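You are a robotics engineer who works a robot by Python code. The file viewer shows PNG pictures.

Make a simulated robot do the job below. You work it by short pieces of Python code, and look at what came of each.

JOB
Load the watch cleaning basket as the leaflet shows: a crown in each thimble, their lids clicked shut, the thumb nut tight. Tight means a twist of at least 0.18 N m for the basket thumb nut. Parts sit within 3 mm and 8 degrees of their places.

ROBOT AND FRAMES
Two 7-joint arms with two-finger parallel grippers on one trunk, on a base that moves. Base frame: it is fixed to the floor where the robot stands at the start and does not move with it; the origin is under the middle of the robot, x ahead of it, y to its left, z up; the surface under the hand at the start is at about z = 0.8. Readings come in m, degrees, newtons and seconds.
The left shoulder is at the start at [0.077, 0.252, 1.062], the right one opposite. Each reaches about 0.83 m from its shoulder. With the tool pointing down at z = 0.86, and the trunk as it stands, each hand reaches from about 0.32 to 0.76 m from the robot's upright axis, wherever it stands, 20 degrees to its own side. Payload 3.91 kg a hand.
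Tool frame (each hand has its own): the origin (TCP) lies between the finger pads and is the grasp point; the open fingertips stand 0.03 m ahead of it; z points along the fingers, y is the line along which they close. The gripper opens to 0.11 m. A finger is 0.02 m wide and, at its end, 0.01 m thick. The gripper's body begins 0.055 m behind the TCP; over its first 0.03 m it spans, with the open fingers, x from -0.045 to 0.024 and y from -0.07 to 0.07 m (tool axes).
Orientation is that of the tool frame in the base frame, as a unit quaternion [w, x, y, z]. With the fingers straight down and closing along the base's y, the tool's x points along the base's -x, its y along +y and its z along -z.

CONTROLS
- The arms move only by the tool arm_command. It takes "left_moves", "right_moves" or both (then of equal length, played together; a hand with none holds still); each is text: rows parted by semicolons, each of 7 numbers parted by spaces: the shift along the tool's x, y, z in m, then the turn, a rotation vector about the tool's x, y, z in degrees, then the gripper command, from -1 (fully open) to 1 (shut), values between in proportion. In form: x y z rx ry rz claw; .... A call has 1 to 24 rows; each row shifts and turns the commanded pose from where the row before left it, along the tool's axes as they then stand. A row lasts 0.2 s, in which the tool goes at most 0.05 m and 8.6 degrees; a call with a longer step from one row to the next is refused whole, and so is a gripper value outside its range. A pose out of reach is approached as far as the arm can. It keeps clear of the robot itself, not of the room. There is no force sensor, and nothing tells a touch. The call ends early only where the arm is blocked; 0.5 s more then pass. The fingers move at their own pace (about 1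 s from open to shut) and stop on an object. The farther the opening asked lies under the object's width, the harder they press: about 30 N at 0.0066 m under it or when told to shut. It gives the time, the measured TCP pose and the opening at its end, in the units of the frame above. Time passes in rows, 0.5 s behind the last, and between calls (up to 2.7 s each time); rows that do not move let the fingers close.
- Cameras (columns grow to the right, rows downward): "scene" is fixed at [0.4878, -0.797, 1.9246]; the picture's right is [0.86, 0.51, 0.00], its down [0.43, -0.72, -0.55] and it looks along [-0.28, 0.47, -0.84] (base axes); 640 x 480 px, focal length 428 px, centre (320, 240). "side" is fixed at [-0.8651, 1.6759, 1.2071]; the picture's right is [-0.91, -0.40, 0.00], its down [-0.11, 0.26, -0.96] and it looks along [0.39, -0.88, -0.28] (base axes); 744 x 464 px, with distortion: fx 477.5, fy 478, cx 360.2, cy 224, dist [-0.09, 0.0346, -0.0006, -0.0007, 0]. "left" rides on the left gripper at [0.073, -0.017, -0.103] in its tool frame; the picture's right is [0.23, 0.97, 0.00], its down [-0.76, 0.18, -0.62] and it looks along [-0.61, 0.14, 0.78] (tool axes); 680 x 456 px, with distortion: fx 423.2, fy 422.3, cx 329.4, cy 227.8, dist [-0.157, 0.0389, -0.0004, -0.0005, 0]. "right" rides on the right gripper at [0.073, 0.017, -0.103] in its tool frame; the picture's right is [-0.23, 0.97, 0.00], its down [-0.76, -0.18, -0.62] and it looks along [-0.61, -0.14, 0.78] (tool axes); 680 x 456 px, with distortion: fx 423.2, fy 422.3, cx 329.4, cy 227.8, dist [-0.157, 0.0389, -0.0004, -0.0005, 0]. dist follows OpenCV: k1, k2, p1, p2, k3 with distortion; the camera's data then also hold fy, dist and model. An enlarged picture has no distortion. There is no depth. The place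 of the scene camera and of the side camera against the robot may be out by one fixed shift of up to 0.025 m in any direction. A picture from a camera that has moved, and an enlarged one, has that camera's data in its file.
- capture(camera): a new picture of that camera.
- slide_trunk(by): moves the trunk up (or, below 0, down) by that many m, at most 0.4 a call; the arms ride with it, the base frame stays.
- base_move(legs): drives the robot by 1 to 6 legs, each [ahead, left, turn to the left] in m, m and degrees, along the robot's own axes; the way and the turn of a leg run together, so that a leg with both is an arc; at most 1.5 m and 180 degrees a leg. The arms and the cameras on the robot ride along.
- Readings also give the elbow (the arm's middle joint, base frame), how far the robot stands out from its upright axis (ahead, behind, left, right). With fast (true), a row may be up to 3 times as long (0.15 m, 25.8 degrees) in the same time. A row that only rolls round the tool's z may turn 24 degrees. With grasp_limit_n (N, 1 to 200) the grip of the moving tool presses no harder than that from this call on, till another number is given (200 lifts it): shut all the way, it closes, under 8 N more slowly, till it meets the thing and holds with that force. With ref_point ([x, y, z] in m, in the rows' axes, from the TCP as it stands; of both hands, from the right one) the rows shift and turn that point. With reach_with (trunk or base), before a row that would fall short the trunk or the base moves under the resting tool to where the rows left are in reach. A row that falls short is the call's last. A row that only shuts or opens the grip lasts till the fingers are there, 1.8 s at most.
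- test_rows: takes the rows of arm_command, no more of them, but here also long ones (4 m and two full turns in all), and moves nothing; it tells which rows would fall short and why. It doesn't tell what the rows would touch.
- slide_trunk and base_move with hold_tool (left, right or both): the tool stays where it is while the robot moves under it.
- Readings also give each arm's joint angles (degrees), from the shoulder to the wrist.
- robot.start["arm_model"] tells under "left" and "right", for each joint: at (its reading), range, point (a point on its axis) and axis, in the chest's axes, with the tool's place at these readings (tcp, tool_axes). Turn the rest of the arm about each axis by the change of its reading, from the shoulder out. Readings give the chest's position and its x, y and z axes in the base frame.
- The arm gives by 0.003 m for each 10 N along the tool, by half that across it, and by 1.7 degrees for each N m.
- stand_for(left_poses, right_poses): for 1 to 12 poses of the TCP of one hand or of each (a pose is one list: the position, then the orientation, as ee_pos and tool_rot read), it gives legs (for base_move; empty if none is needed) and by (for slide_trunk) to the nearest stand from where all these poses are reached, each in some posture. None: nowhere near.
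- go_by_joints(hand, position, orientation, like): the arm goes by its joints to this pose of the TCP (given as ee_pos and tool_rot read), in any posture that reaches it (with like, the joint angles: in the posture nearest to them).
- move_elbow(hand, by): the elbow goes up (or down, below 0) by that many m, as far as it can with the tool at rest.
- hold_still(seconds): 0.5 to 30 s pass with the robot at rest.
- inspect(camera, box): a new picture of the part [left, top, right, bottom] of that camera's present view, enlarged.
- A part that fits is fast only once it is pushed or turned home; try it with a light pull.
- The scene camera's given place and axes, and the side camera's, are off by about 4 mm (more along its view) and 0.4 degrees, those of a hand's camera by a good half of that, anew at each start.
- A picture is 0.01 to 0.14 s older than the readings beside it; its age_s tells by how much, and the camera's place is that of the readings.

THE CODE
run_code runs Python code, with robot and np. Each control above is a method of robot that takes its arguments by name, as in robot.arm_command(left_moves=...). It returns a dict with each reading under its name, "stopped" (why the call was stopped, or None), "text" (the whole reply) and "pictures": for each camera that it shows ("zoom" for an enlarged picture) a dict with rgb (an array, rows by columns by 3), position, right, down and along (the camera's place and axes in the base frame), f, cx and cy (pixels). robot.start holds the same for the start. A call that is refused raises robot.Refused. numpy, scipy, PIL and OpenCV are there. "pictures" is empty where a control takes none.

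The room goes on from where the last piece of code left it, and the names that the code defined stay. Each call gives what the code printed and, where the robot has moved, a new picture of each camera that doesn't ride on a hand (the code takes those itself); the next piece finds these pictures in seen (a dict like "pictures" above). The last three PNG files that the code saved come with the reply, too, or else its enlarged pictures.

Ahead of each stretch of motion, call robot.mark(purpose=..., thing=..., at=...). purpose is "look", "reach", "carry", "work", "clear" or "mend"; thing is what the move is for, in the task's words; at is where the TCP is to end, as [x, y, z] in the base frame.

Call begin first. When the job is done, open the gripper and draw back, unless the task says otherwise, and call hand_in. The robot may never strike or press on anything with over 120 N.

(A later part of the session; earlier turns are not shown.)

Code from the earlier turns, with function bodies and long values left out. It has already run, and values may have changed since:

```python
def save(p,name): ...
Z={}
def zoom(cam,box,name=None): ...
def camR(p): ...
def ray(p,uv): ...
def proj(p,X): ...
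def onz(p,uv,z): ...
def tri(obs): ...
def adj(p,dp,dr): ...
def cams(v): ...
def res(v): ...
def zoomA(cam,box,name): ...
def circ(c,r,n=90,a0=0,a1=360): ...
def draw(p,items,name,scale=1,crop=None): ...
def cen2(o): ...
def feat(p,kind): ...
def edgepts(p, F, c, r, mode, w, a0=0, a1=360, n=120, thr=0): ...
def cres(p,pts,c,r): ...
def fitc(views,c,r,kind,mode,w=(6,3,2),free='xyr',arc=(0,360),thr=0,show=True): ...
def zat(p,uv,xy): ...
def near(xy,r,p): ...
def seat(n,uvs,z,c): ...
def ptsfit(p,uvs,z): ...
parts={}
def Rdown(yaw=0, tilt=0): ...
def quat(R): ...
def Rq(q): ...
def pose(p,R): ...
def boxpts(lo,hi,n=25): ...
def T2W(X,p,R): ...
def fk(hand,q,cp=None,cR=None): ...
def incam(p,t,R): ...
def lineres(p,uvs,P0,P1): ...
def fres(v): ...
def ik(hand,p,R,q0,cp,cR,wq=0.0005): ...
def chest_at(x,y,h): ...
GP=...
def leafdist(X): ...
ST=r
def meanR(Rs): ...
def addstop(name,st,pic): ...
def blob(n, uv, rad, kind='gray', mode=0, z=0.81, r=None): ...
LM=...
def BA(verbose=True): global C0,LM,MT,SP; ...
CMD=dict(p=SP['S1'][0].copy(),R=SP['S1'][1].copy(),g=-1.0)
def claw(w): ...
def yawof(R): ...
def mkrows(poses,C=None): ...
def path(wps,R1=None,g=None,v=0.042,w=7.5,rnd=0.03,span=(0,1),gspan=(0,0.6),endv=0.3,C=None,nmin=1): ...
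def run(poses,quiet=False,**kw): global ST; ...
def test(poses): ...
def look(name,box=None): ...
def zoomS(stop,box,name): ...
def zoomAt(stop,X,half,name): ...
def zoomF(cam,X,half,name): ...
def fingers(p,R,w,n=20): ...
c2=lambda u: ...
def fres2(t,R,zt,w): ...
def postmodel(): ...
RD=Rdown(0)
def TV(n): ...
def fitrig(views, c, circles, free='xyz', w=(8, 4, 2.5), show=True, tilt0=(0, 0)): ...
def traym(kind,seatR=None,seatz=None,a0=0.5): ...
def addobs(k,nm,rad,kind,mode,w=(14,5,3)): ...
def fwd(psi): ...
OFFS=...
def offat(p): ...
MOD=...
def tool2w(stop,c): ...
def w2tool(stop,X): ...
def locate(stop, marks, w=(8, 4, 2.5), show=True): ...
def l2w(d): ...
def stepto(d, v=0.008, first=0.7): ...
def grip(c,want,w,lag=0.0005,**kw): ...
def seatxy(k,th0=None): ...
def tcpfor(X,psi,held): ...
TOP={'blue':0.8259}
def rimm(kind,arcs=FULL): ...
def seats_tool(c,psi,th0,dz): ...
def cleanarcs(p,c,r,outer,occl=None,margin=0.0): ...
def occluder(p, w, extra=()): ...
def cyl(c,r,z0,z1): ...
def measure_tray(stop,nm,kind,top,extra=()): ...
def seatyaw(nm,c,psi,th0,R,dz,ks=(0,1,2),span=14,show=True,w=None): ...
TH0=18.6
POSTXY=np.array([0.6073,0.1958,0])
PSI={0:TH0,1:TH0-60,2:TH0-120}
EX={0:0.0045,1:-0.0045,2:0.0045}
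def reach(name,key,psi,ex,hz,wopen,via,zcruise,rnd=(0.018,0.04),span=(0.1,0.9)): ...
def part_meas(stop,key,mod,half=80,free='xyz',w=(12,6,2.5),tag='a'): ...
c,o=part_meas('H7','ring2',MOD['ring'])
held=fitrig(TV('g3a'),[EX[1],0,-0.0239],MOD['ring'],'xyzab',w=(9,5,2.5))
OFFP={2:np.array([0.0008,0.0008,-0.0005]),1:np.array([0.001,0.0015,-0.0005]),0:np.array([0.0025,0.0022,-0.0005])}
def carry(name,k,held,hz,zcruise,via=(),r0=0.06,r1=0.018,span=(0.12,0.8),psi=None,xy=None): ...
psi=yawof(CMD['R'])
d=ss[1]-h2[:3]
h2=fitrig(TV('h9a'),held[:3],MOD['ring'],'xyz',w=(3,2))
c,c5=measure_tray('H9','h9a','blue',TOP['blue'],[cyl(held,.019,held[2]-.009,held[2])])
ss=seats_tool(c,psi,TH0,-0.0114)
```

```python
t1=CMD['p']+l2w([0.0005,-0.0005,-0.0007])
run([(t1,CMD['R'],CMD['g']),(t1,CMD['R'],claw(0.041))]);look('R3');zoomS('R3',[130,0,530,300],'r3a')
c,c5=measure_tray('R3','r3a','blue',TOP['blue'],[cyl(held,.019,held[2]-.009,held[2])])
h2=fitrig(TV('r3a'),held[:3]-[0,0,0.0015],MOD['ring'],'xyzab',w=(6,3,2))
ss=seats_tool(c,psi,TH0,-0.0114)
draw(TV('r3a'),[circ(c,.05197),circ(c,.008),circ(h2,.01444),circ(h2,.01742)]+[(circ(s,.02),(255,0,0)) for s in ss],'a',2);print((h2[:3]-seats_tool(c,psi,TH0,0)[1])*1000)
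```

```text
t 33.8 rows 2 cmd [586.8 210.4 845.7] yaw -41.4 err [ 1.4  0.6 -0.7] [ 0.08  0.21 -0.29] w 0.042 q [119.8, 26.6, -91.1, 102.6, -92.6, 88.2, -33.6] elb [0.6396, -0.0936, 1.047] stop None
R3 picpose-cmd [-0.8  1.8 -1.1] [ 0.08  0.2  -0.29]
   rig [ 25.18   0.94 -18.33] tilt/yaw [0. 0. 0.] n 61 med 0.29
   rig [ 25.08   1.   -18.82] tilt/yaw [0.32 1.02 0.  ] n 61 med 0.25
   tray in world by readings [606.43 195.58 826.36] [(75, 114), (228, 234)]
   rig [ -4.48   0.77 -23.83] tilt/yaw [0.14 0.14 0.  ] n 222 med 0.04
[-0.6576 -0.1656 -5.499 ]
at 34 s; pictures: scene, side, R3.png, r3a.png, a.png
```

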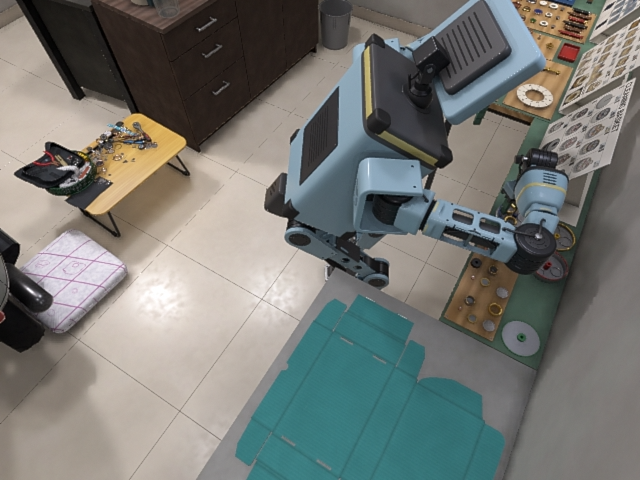

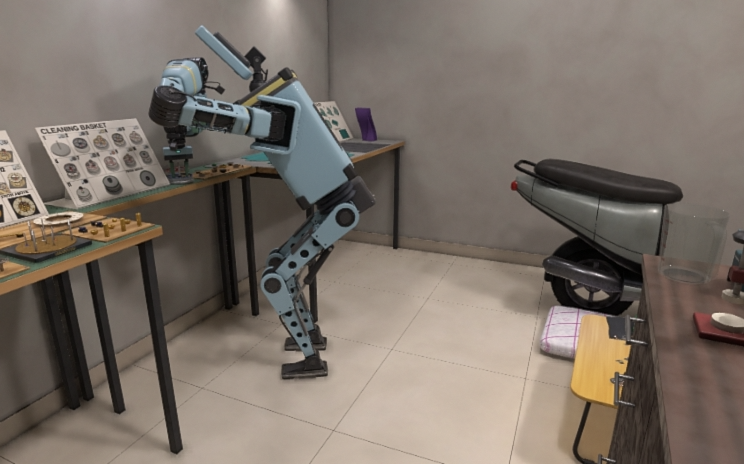

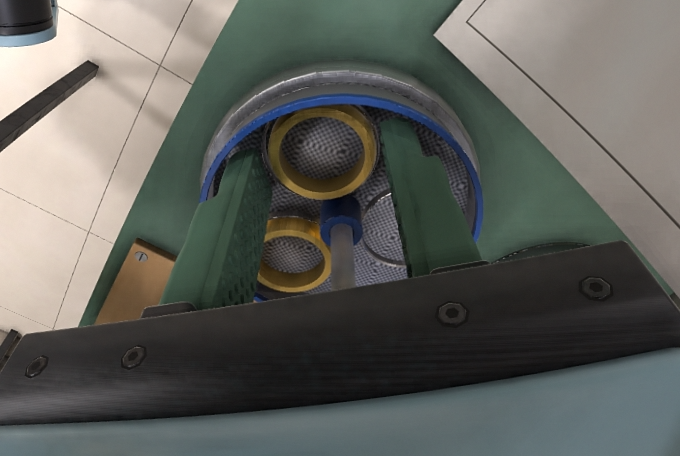

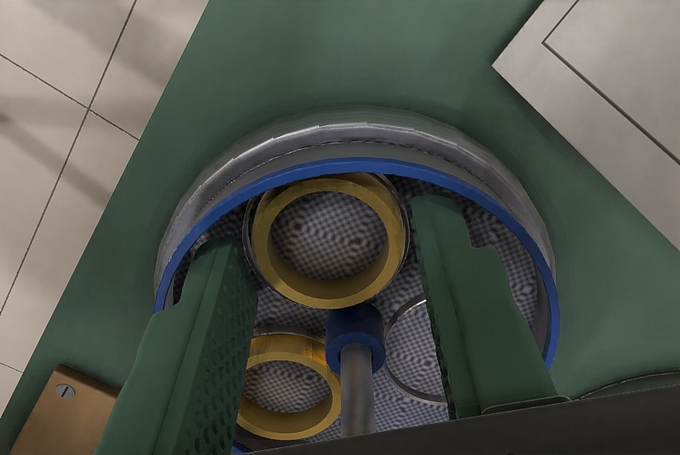

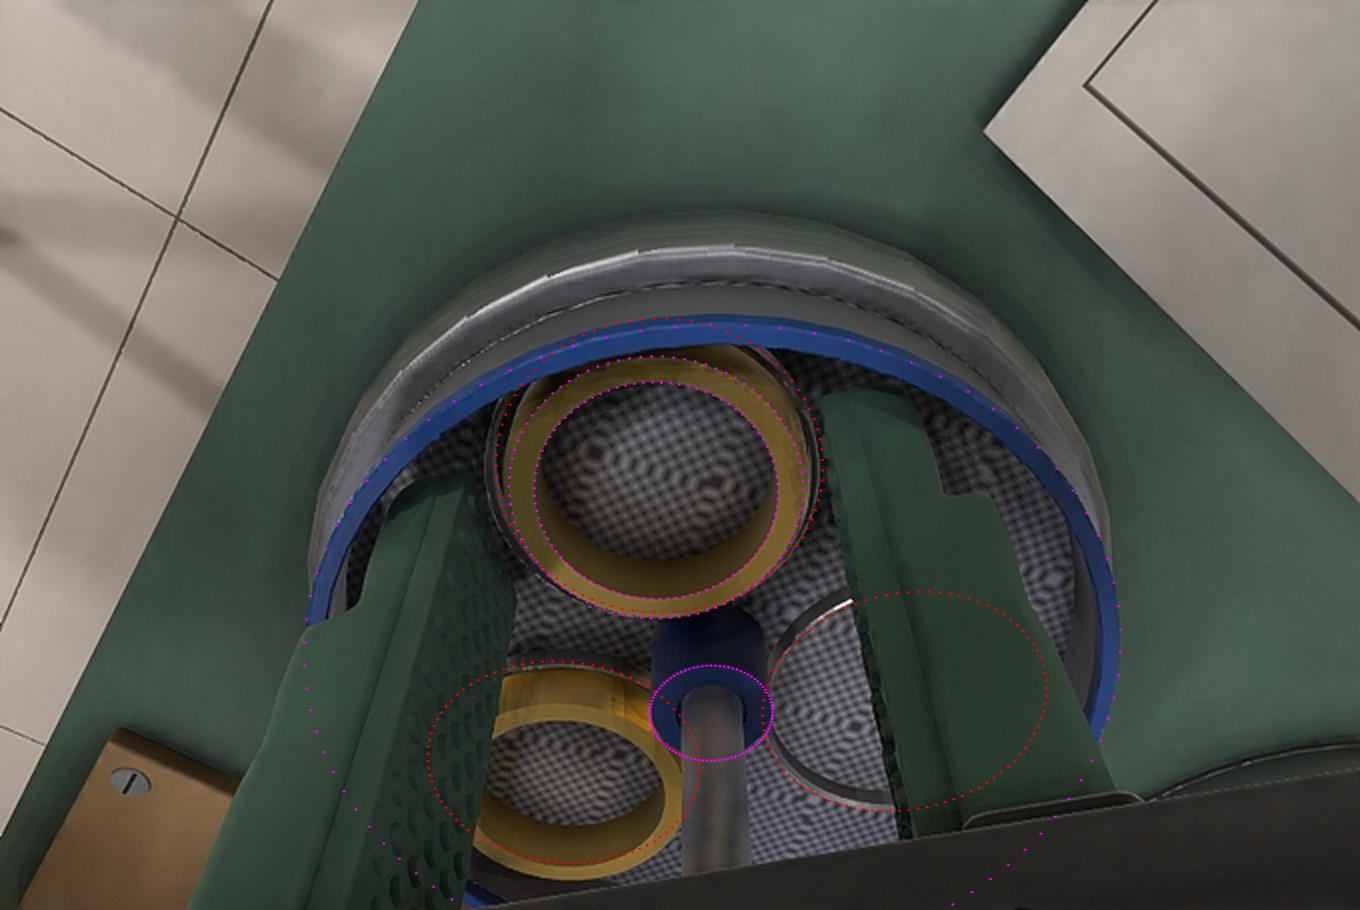

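```python
TH0=19.6;PSI={0:TH0,1:TH0-60,2:TH0-120}
OFFS[:]=[(np.array([.744,-.054,.84]),np.array([.0007,-.0006,-.0004])),(np.array([.606,.196,.85]),np.array([.0018,.0016,0])),(np.array([.657,.088,.85]),np.array([.001,.0018,-.001])),(np.array([.657,-.026,.85]),np.array([-.0015,.0012,.0004]))]
def up(z,n=None): return np.r_[CMD['p'][:2],z]
reach('gold ring 3','ring3',0,EX[0],0.85,0.05,[up(0.932)],0.905,rnd=(0.018,0.06),span=(0.2,0.9))
look('H10');c,o=part_meas('H10','ring3',MOD['ring'],half=90)
```

```text
t 36.9 rows 14 cmd [ 652.8 -140.7  850. ] yaw -0.0 err [0.6 0.  0.1] [ 0.    0.34 -0.46] w 0.0499 q [113.6, 88.2, -86.2, 125.1, -92.6, 86.5, -114.0] elb [0.5006, -0.4083, 1.062] stop None
H10 picpose-cmd [-0.   1.5 -1. ] [-0.02  0.31 -0.28]
   rig [  4.77   0.05 -36.76] tilt/yaw [0. 0. 0.] n 232 med 0.34
   expected [  4.01  -0.19 -37.35]
   off [-0.67  0.49 -1.07]
at 37 s; pictures: scene, side, H10.png, h10a.png
```

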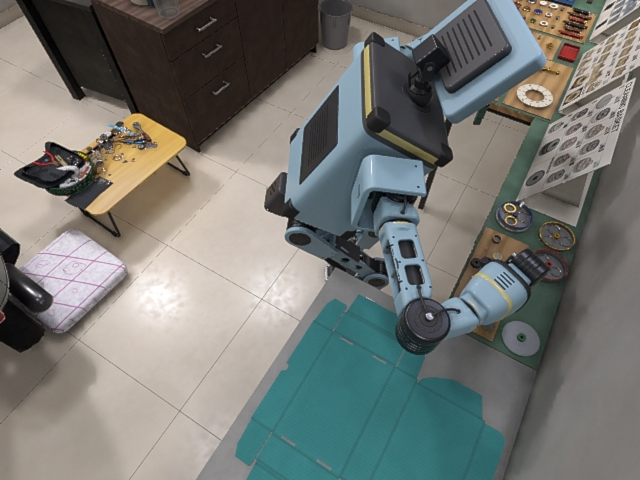

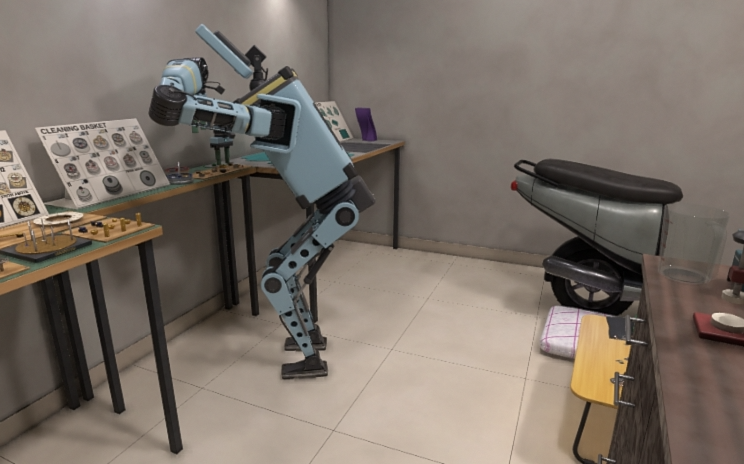

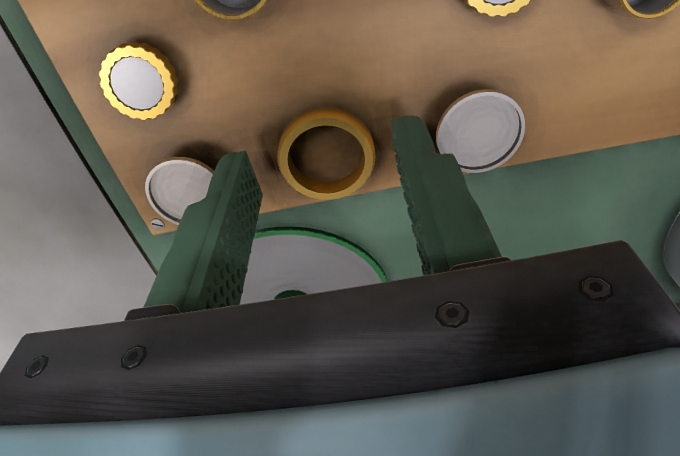

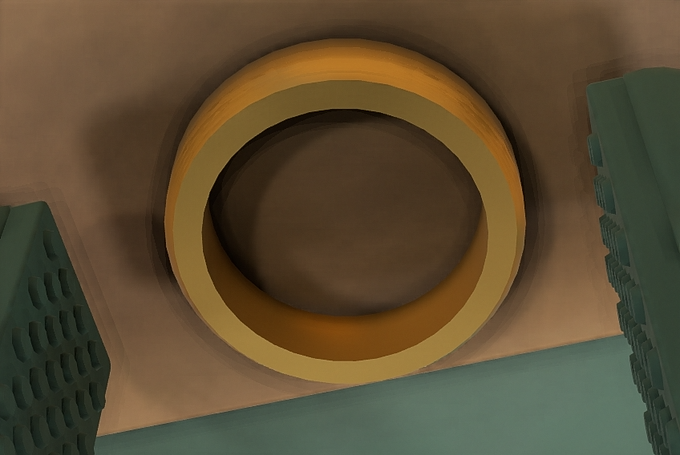

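```python
OFFS.append((parts['ring3'],o))
zoomAt('H10',LM['scrC'],60,'h10s');zoomAt('H10',parts['dish2'],75,'h10b');zoomAt('H10',parts['lid3'],70,'h10c')
locate('H10',[('h10a',parts['ring3'],MOD['ring']),('h10s',LM['scrC'],MOD['screw'])])
grip(c,[EX[0],0,-0.0239],0.0325,lag=0);look('G4');zoomAt('G4',parts['ring3'],90,'g4a')
held=fitrig(TV('g4a'),[EX[0],0,-0.0239],MOD['ring'],'xyzab',w=(9,5,2.5))
save(Z['h10b'],'a.png');save(Z['h10c'],'b.png')
```

```text
H10 pose [ 652.18 -140.2   849.15] -cmd [-0.59  0.5  -0.87] [ 0.06  0.27 -0.37] -read [-0.9  -0.26 -0.41] med px [0.23, 0.53, 0.24]
t 38.6 rows 4 cmd [ 653.  -140.7  837.2] yaw -0.0 err [-0.2  0.8 -1. ] [ 0.    0.23 -0.46] w 0.0354 q [112.1, 88.1, -87.0, 124.9, -94.0, 84.6, -114.0] elb [0.4992, -0.405, 1.0589] stop None
G4 picpose-cmd [-1.9  0.9 -0.7] [ 0.11  0.19 -0.34]
   rig [  4.26   0.01 -24.5 ] tilt/yaw [-0.08 -0.08  0.  ] n 228 med 0.31
at 39 s; pictures: scene, side, g4a.png, a.png, b.png
```

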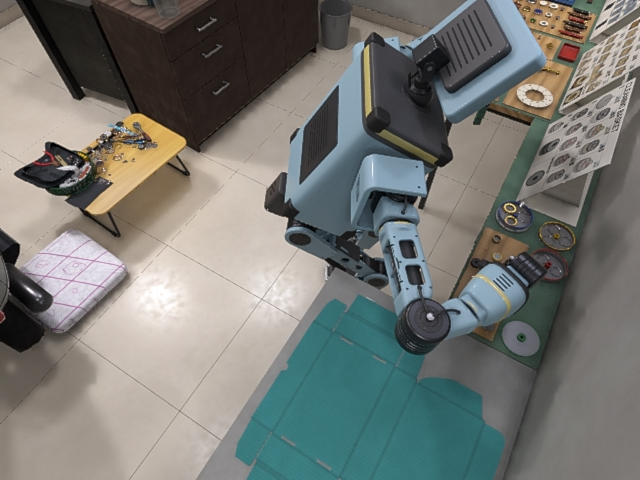

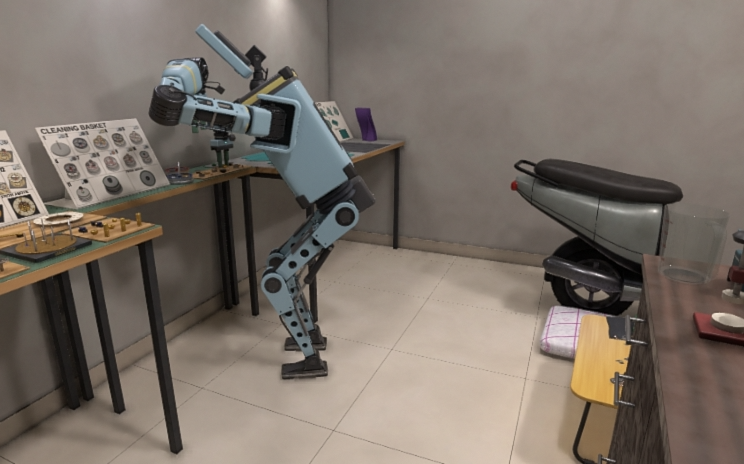

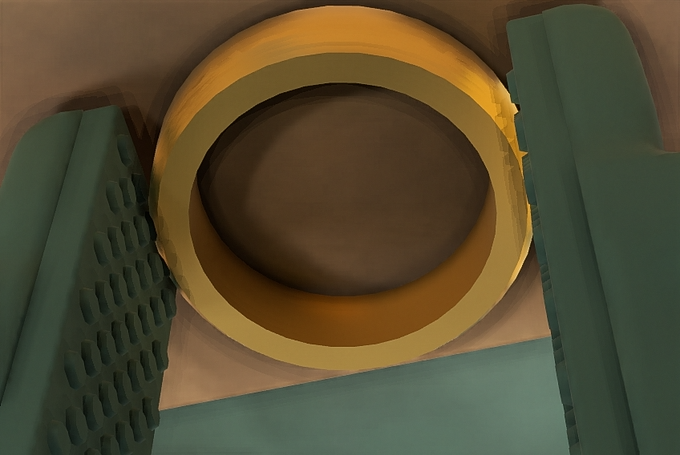

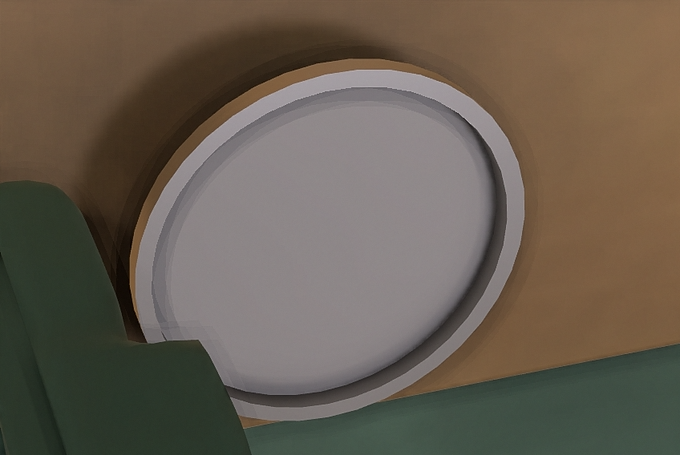

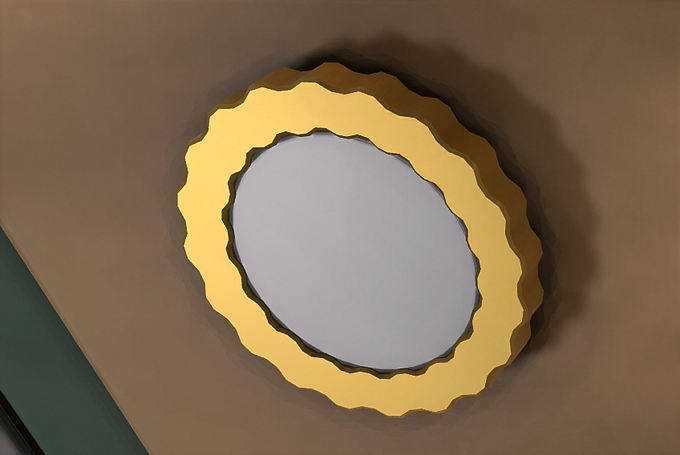

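```python
OFFP[0]=np.array([0.002,0.002,-0.0005])
carry('gold ring 3',0,held,0.8615,0.932,r0=0.07)
def placelook(stop,kind,held,mod,k,R,dzw,hr=0.019,hh=0.009,box=(140,0,520,270),wfit=(3,2),free='xyz'):
    global c,h2,ss,psi
    look(stop);nm=stop.lower()+'a';zoomS(stop,list(box),nm)
    h2=fitrig(TV(nm),held[:3],mod,free,w=wfit)
    c,c5=measure_tray(stop,nm,kind,TOP[kind],[cyl(held,hr,held[2]-hh,held[2])])
    psi=yawof(CMD['R']);ss=seats_tool(c,psi,TH0,dzw)
    draw(TV(nm),[circ(c,.05197),circ(c,.008,40)]+[circ(h2[:3]+[0,0,m[2]],m[3],60) for m in mod]+[(circ(s,R),(255,0,0)) for s in ss],'a',2);print('seat-held',(ss[k]-h2[:3])*1000)
    return (POSTXY+[0,0,TOP[kind]]-CMD['R']@RD.T@c[:3])-CMD['p']
OFFP[0]=placelook('H11','blue',held,MOD['ring'],0,0.02,-0.0114);print(OFFP[0])
```

```text
t 41.8 rows 14 cmd [628.6 202.1 862. ] yaw 19.6 err [-0.3  2.1  1.2] [ 0.11  0.02 -0.26] w 0.0354 q [119.6, 28.5, -88.5, 97.1, -92.1, 90.4, -102.1] elb [0.6412, -0.1065, 1.0509] stop None
H11 picpose-cmd [-0.   2.5  0.5] [ 0.24  0.09 -0.37]
   rig [  4.17  -0.04 -24.54] tilt/yaw [0. 0. 0.] n 203 med 0.24
   rig [-23.32  -0.98 -36.21] tilt/yaw [0. 0. 0.] n 46 med 0.21
   rig [-23.33  -0.86 -36.29] tilt/yaw [-0.42  0.    0.  ] n 46 med 0.19
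   tray in world by readings [606.71 195.9  826.64] [(51, 111), (222, 300)]
seat-held [  1.5084  -0.942  -23.0672]
[0.0003 0.0025 0.0001]
at 42 s; pictures: scene, side, H11.png, h11a.png, a.png
```

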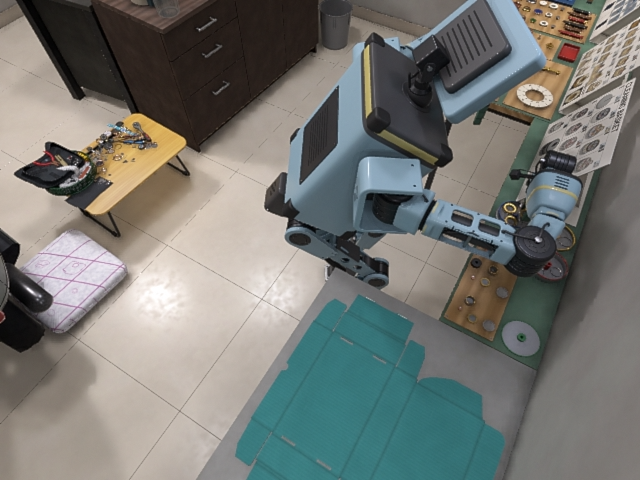

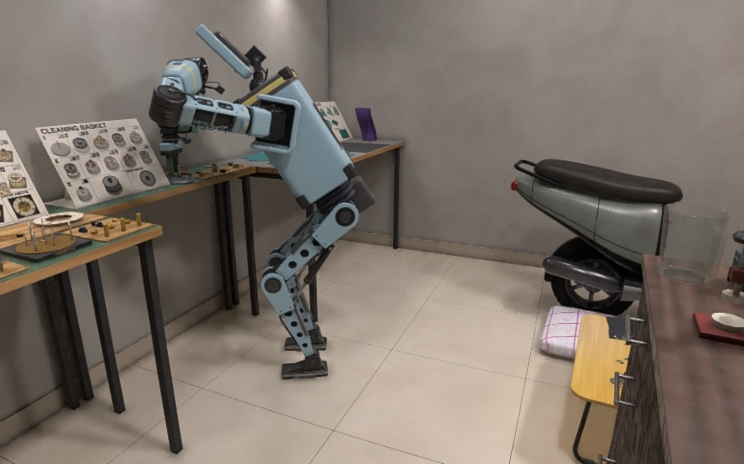

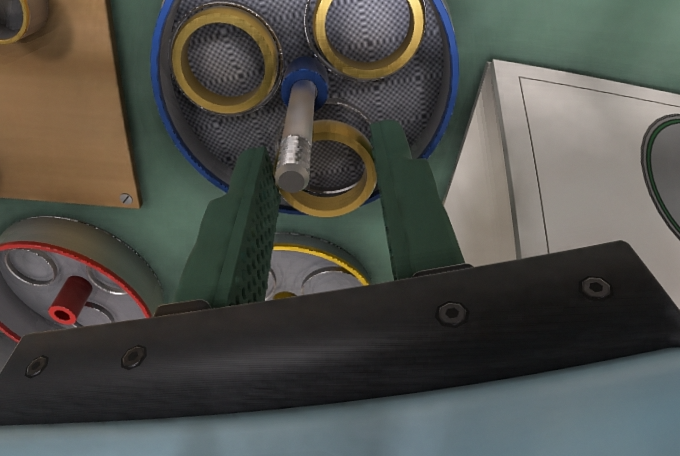

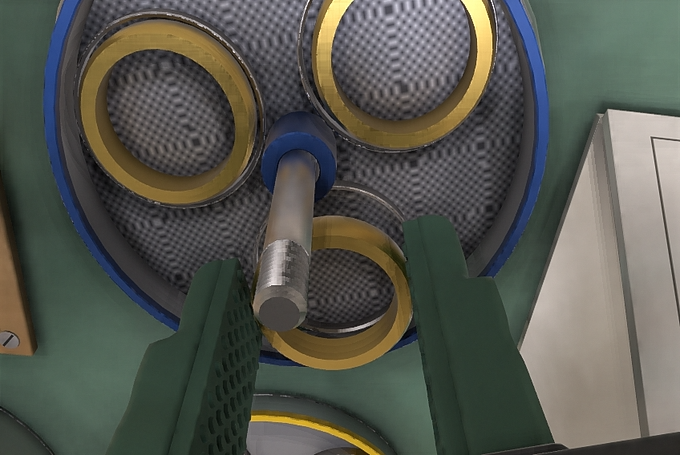

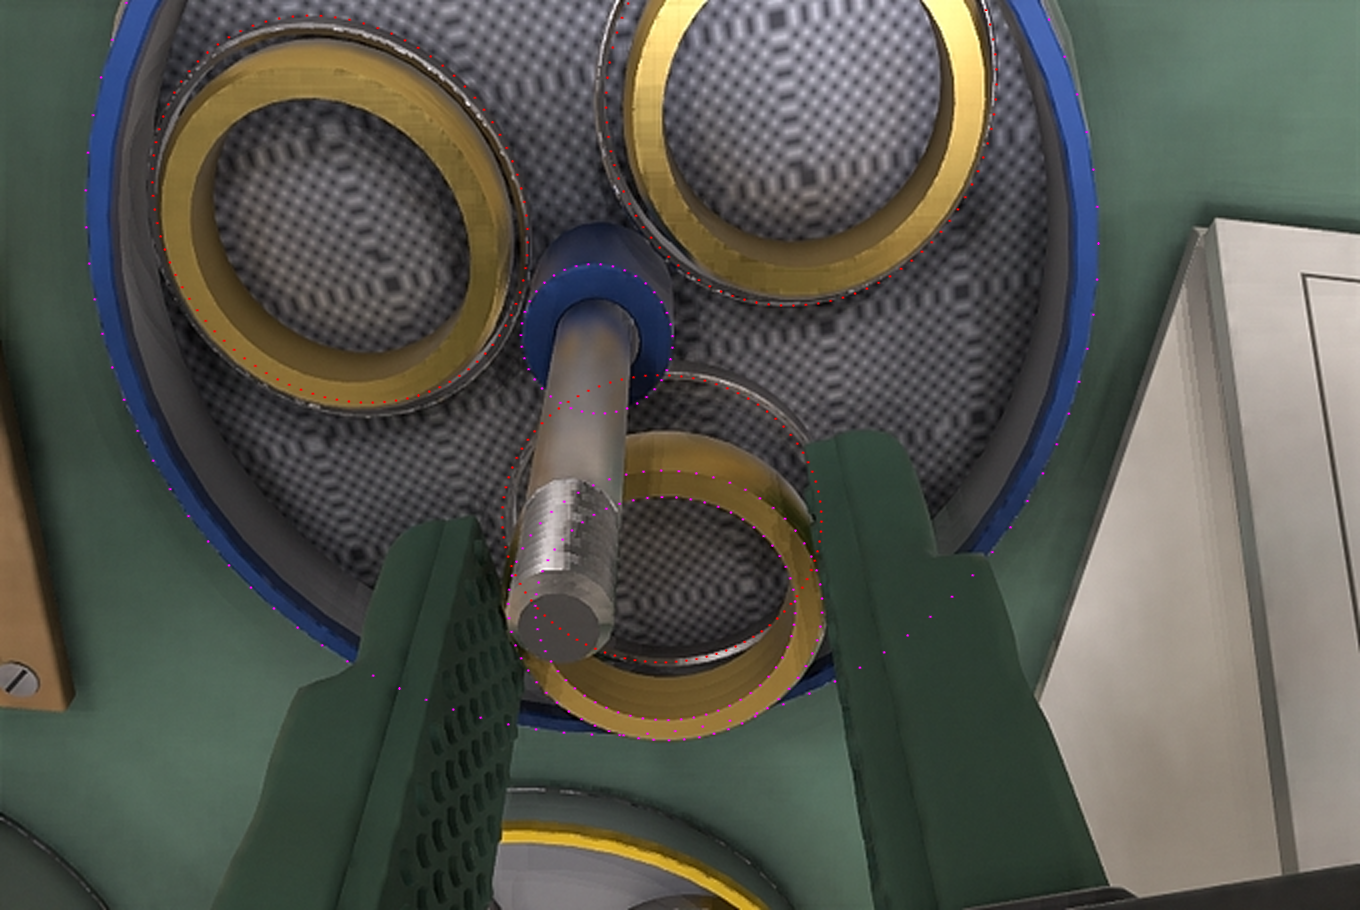

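```python
TH0=20.2
ss=seats_tool(c,psi,TH0,-0.0114);d=ss[0]-h2[:3];d[2]=-0.0159
pp=stepto(d);pp+=[(pp[-1][0],CMD['R'],CMD['g']),(pp[-1][0],CMD['R'],claw(0.0405))];run(pp)
placelook('R4','blue',held-np.r_[0,0,0.001,0,0,0],MOD['ring'],0,0.02,-0.0114,wfit=(6,3,2),free='xyzab');print('ring under rim',(h2[2]-c[2])*1000)
```

```text
t 43.1 rows 5 cmd [630.2 202.  846.1] yaw 19.6 err [-0.5  2.7 -1.3] [ 0.    0.   -0.37] w 0.0406 q [118.0, 28.6, -89.4, 96.8, -93.8, 89.0, -102.3] elb [0.639, -0.1048, 1.0424] stop None
R4 picpose-cmd [-0.9  2.6 -1.2] [ 0.23  0.01 -0.24]
   rig [  8.09  -1.07 -30.25] tilt/yaw [-0.26 -4.14  0.  ] n 203 med 0.27
   rig [-24.79  -0.29 -18.41] tilt/yaw [0. 0. 0.] n 70 med 0.20
   rig [-24.74  -0.28 -18.39] tilt/yaw [-0.03  0.11  0.  ] n 70 med 0.20
   tray in world by readings [606.25 196.21 826.43] [(0, 21), (54, 114), (219, 297), (348, 357)]
seat-held [-3.8836  1.0858  0.4357]
ring under rim -11.835712795462815
at 43 s; pictures: scene, side, R4.png, r4a.png, a.png
```

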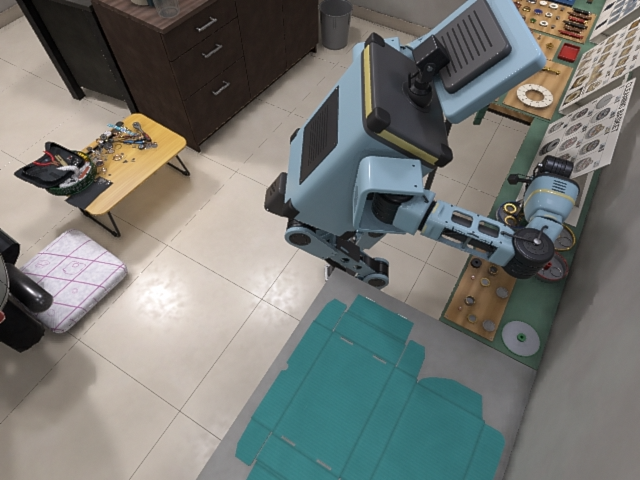

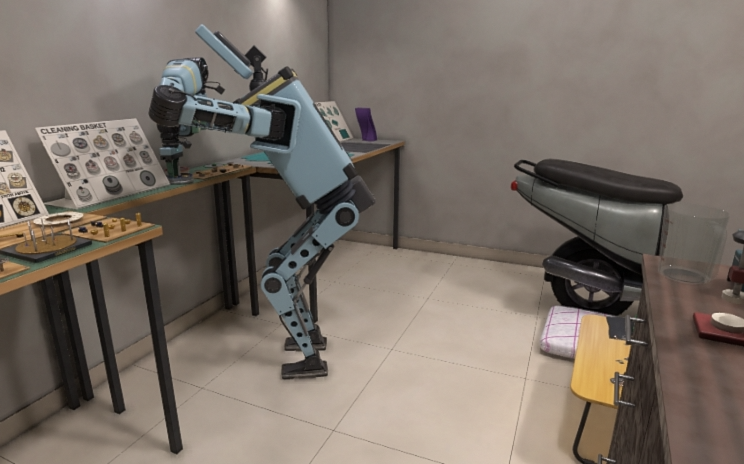

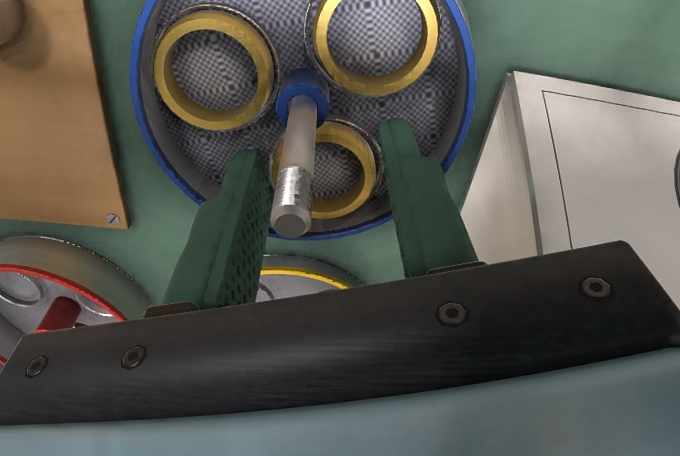

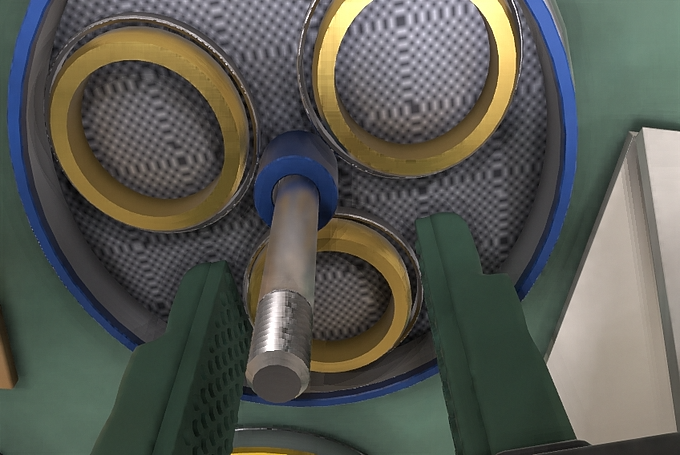

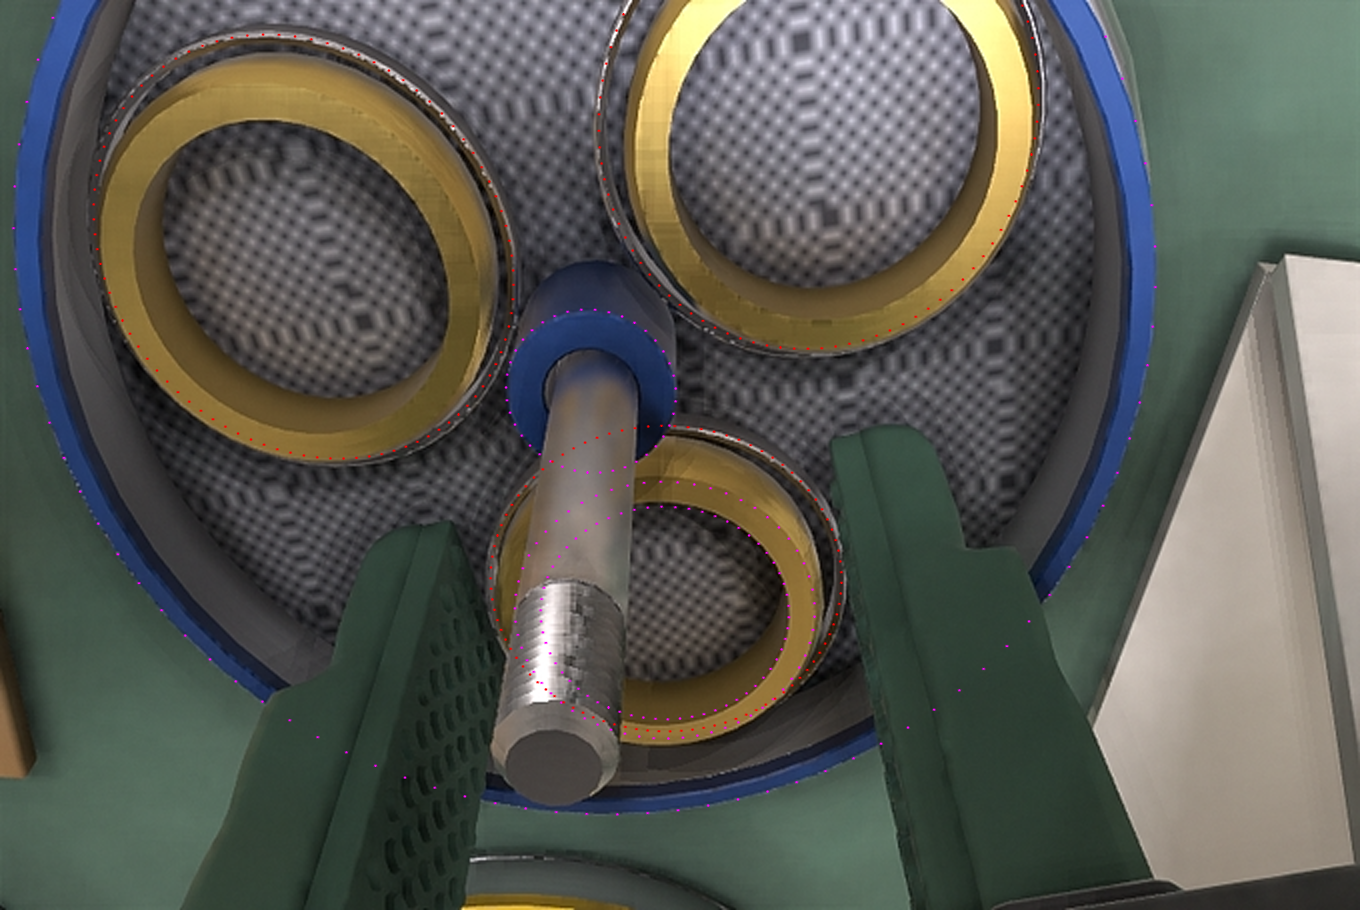

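```python
def occmod(p,c,mod,occ):
    out=[]
    for m in mod:
        cc=np.array(c[:3])+m[:3];side=m[8] if len(m)>8 else None
        arcs=cleanarcs(p,cc,m[3],side!='in',occ,9 if side is None else 0.1)
        if arcs: out.append((*m[:6],arcs,m[7] if len(m)>7 else 0.5))
    return out
p=TV('r4a');occ=occluder(p,0.0405,[cyl(c,.005,c[2],c[2]+.057)])
for k in range(3):
    s=seats_tool(c,psi,TH0,-0.0055)[k];v=fitrig(p,s,occmod(p,s,MOD['ring'],occ),'xy',w=(6,3));v=fitrig(p,v[:3],occmod(p,v,MOD['ring'],occ),'xyzab',w=(2.5,));print(k,(v[:3]-s)*1000)
def leafdist(X):
    a=np.array([0.5945,0.804]);u=np.array([0.152,0.26]);Lg=np.linalg.norm(u);u/=Lg;n=np.array([u[1],-u[0]])
    d=X[:,[0,2]]-a;s=d@u;t=d@n
    e=np.c_[np.maximum(0,np.maximum(-s,s-Lg)),np.maximum(0,np.maximum(-t,t-0.006)),np.maximum(0,0.266-X[:,1])]
    return np.linalg.norm(e,axis=1).min()
def clear(pp): return [int(1000*leafdist(T2W(GP,p+[0.001,0.002,0],R))) for p,R,g in pp]
Y=LM['yelhub'];tc=np.array([Y[0],Y[1],0.85])-[0.001,0.001,-0.0005]
pp=path([up(0.872),[0.665,0.175,0.872],[0.73,0.18,0.872],tc],Rdown(0),claw(0.034),rnd=[0.008,0.02,0.02],span=(0.15,0.6),gspan=(0.3,0.8),v=0.03)
print(clear(pp));test(pp)
```

```text
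rig [  4.28  -0.81 -23.91] tilt/yaw [0. 0. 0.] n 136 med 0.06
   rig [  4.74  -0.84 -24.65] tilt/yaw [ 0.   -0.36  0.  ] n 135 med 0.13
0 [ 0.5258 -0.8544 -0.7426]
   rig [-38.87  25.4  -23.91] tilt/yaw [0. 0. 0.] n 164 med 0.25
   rig [-38.98  25.41 -23.66] tilt/yaw [-0.69 -0.64  0.  ] n 165 med 0.17
1 [0.5664 0.7444 0.2538]
   rig [-38.96 -25.63 -23.91] tilt/yaw [0. 0. 0.] n 227 med 0.26
   rig [-39.   -25.55 -23.74] tilt/yaw [-0.28 -0.2   0.  ] n 225 med 0.19
2 [0.0216 0.0084 0.1733]
[17, 24, 14, 22, 27, 25, 23, 22, 19]
every row is in reach
at 43 s; pictures: scene, side
```

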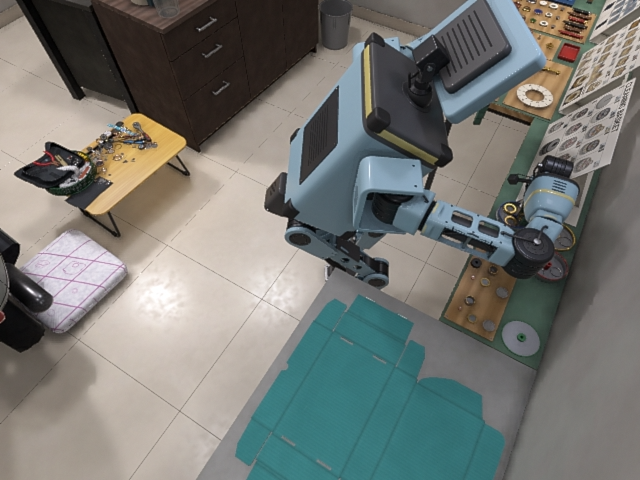

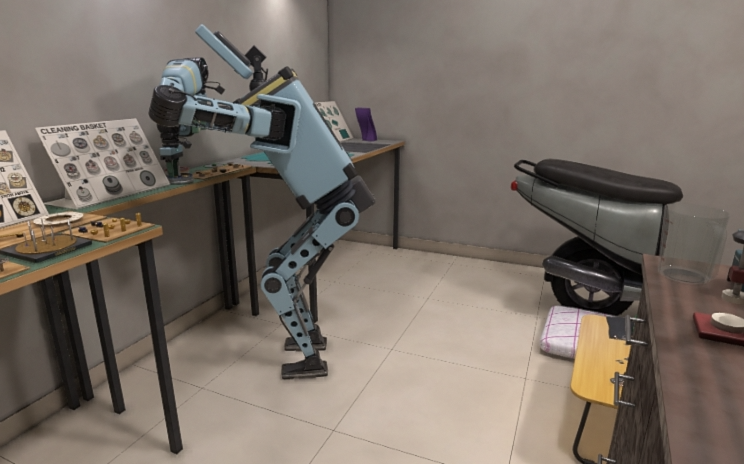

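```python
def lifted(dzs):
    pp=[(CMD['p']+[0,0,d],CMD['R'],CMD['g']) for d in dzs];return pp,dict(p=pp[-1][0],R=CMD['R'],g=CMD['g'])
robot.mark(purpose='reach',thing='yellow tray',at=[Y[0],Y[1],0.833])
p1,C=lifted([0.006,0.02])
pp=p1+path([np.r_[C['p'][:2],0.876],[0.665,0.175,0.876],[0.73,0.18,0.874],tc],Rdown(0),claw(0.034),rnd=[0.008,0.02,0.02],span=(0.08,0.55),gspan=(0.3,0.8),v=0.03,C=C)
print(clear(pp));run(pp);look('H12');zoomS('H12',[150,0,510,270],'h12a')
def tray_at(stop,nm,kind,X,post=False):
    p=TV(nm);c=w2tool(stop,X);occ=occluder(p,ST['right_width'])
    c=fitrig(p,c,[(0,0,-.0005,.0507,kind,'r',cleanarcs(p,c,.0507,True,occ,9),8)],'xyz',w=(18,9),show=False)
    m=[(0,0,-0.0002,0.05197,kind,-1,cleanarcs(p,c,.052,True,occ,0.03),3)]
    ai=cleanarcs(p,c,.0495,False,occ,0.03)
    if ai: m+=[(0,0,-0.0002,0.0495,kind,1,ai,3)]
    c=fitrig(p,c[:3],m,'xyz',w=(5,2.5));c5=fitrig(p,c[:3],m,'xyzab',w=(2.5,));return c,c5
c,c5=tray_at('H12','h12a','yel',Y);print('expected',w2tool('H12',Y)*1000)
ty=seatyaw('h12a',c,0,-3,0.018,-0.0085,span=6)
draw(TV('h12a'),[circ(c,.05197),circ(c,.008,40),circ(c,.0045,30)]+[(circ(s,.018),(255,0,0)) for s in seats_tool(c,0,ty,-0.0085)],'a',2);
```

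```text
[17, 24, 26, 18, 20, 26, 25, 23, 22, 19]
t 45.8 rows 10 cmd [741.4 193.4 850.5] yaw 0.0 err [-0.2 -0.7 -2. ] [ 0.   -0.23 -0.11] w 0.0341 q [118.2, 27.1, -87.7, 74.3, -93.6, 89.5, -104.1] elb [0.6359, -0.097, 1.0439] stop None
H12 picpose-cmd [-1.3  0.7 -2.2] [ 0.05 -0.09 -0.06]
   rig [  0.4   -0.05 -37.14] tilt/yaw [0. 0. 0.] n 105 med 0.37
   rig [  0.36   0.03 -36.9 ] tilt/yaw [-0.1   0.51  0.  ] n 103 med 0.19
expected [  1.6477   0.9437 -37.7967]
h12a seat yaw -4.25 score 6.9 median 4.1
at 46 s; pictures: scene, side, H12.png, h12a.png, a.png
```

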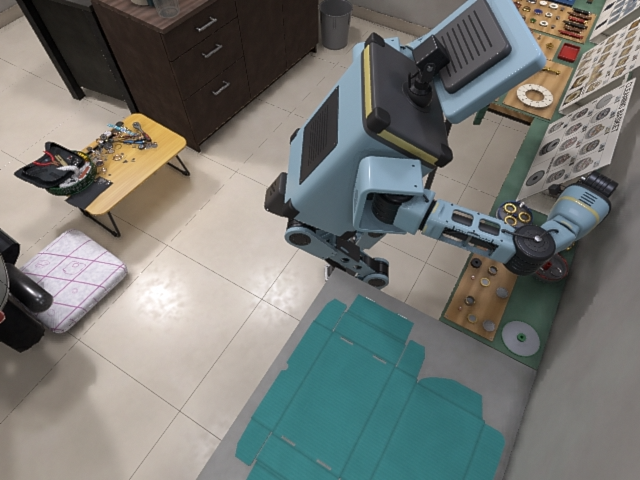

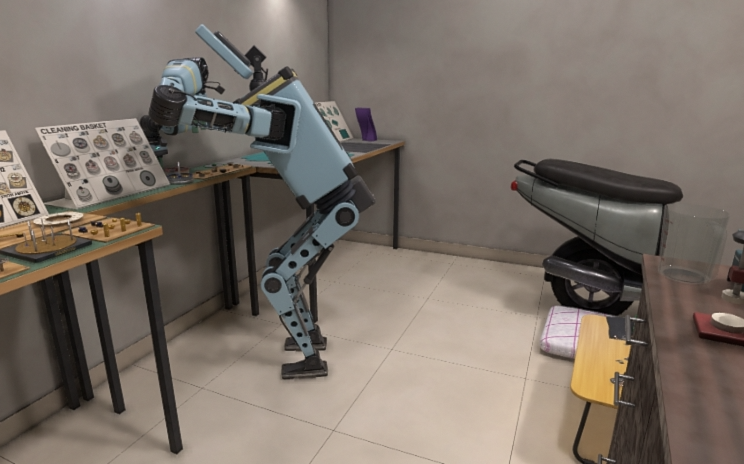

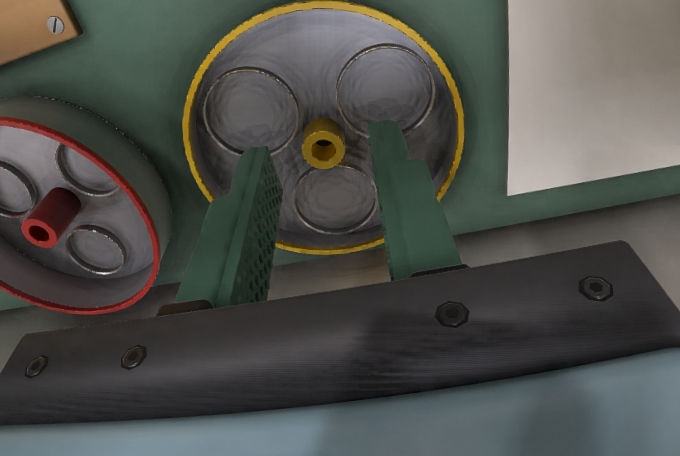

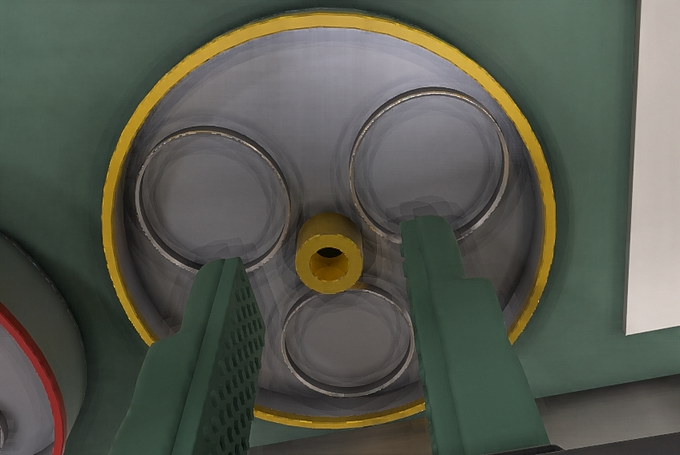

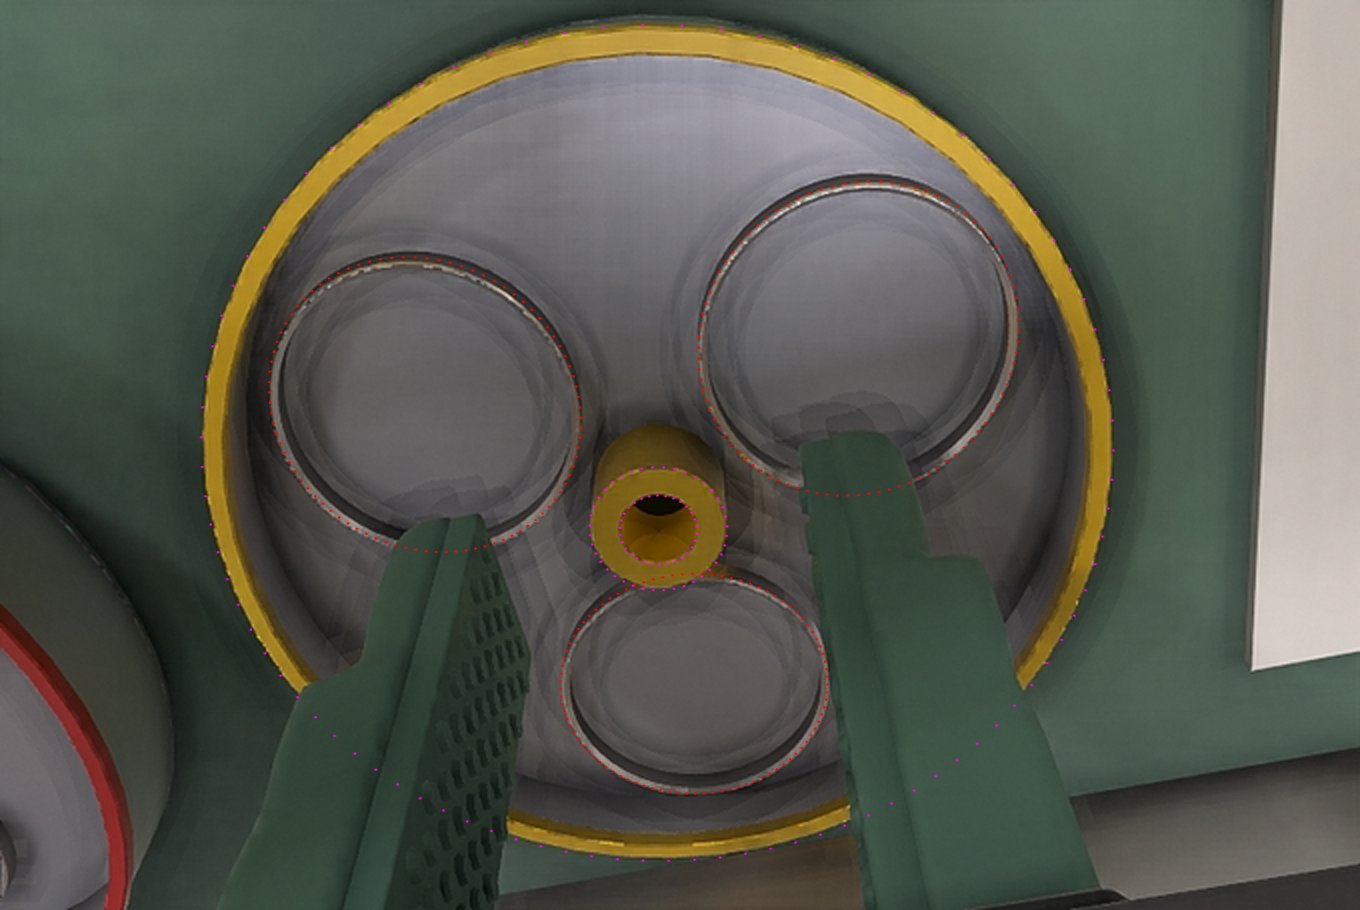

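```python
grip(c,[0,0,-0.024],0.008,lag=0);look('G5');zoomS('G5',[150,0,510,290],'g5a')
hb,hb5=tray_at('G5','g5a','yel',tool2w('G5',[0,0,-0.024]))
ty=seatyaw('g5a',hb,0,-3,0.0177,-0.0085,span=6)
```

```text
t 47.2 rows 4 cmd [741.8 193.3 837.4] yaw 0.0 err [-0.2  1.5  0.3] [ 0.   -0.11 -0.11] w 0.0143 q [117.1, 27.0, -88.1, 73.8, -94.3, 88.4, -104.5] elb [0.6357, -0.098, 1.0352] stop None
G5 picpose-cmd [ 0.2  0.9 -0.6] [ 0.11 -0.06 -0.02]
   rig [ -0.87  -0.04 -24.1 ] tilt/yaw [0. 0. 0.] n 93 med 0.30
   rig [ -0.9    0.04 -24.02] tilt/yaw [-0.12  0.46  0.  ] n 93 med 0.20
g5a seat yaw -2.25 score 8.7 median 4.3
at 47 s; pictures: scene, side, G5.png, g5a.png
```

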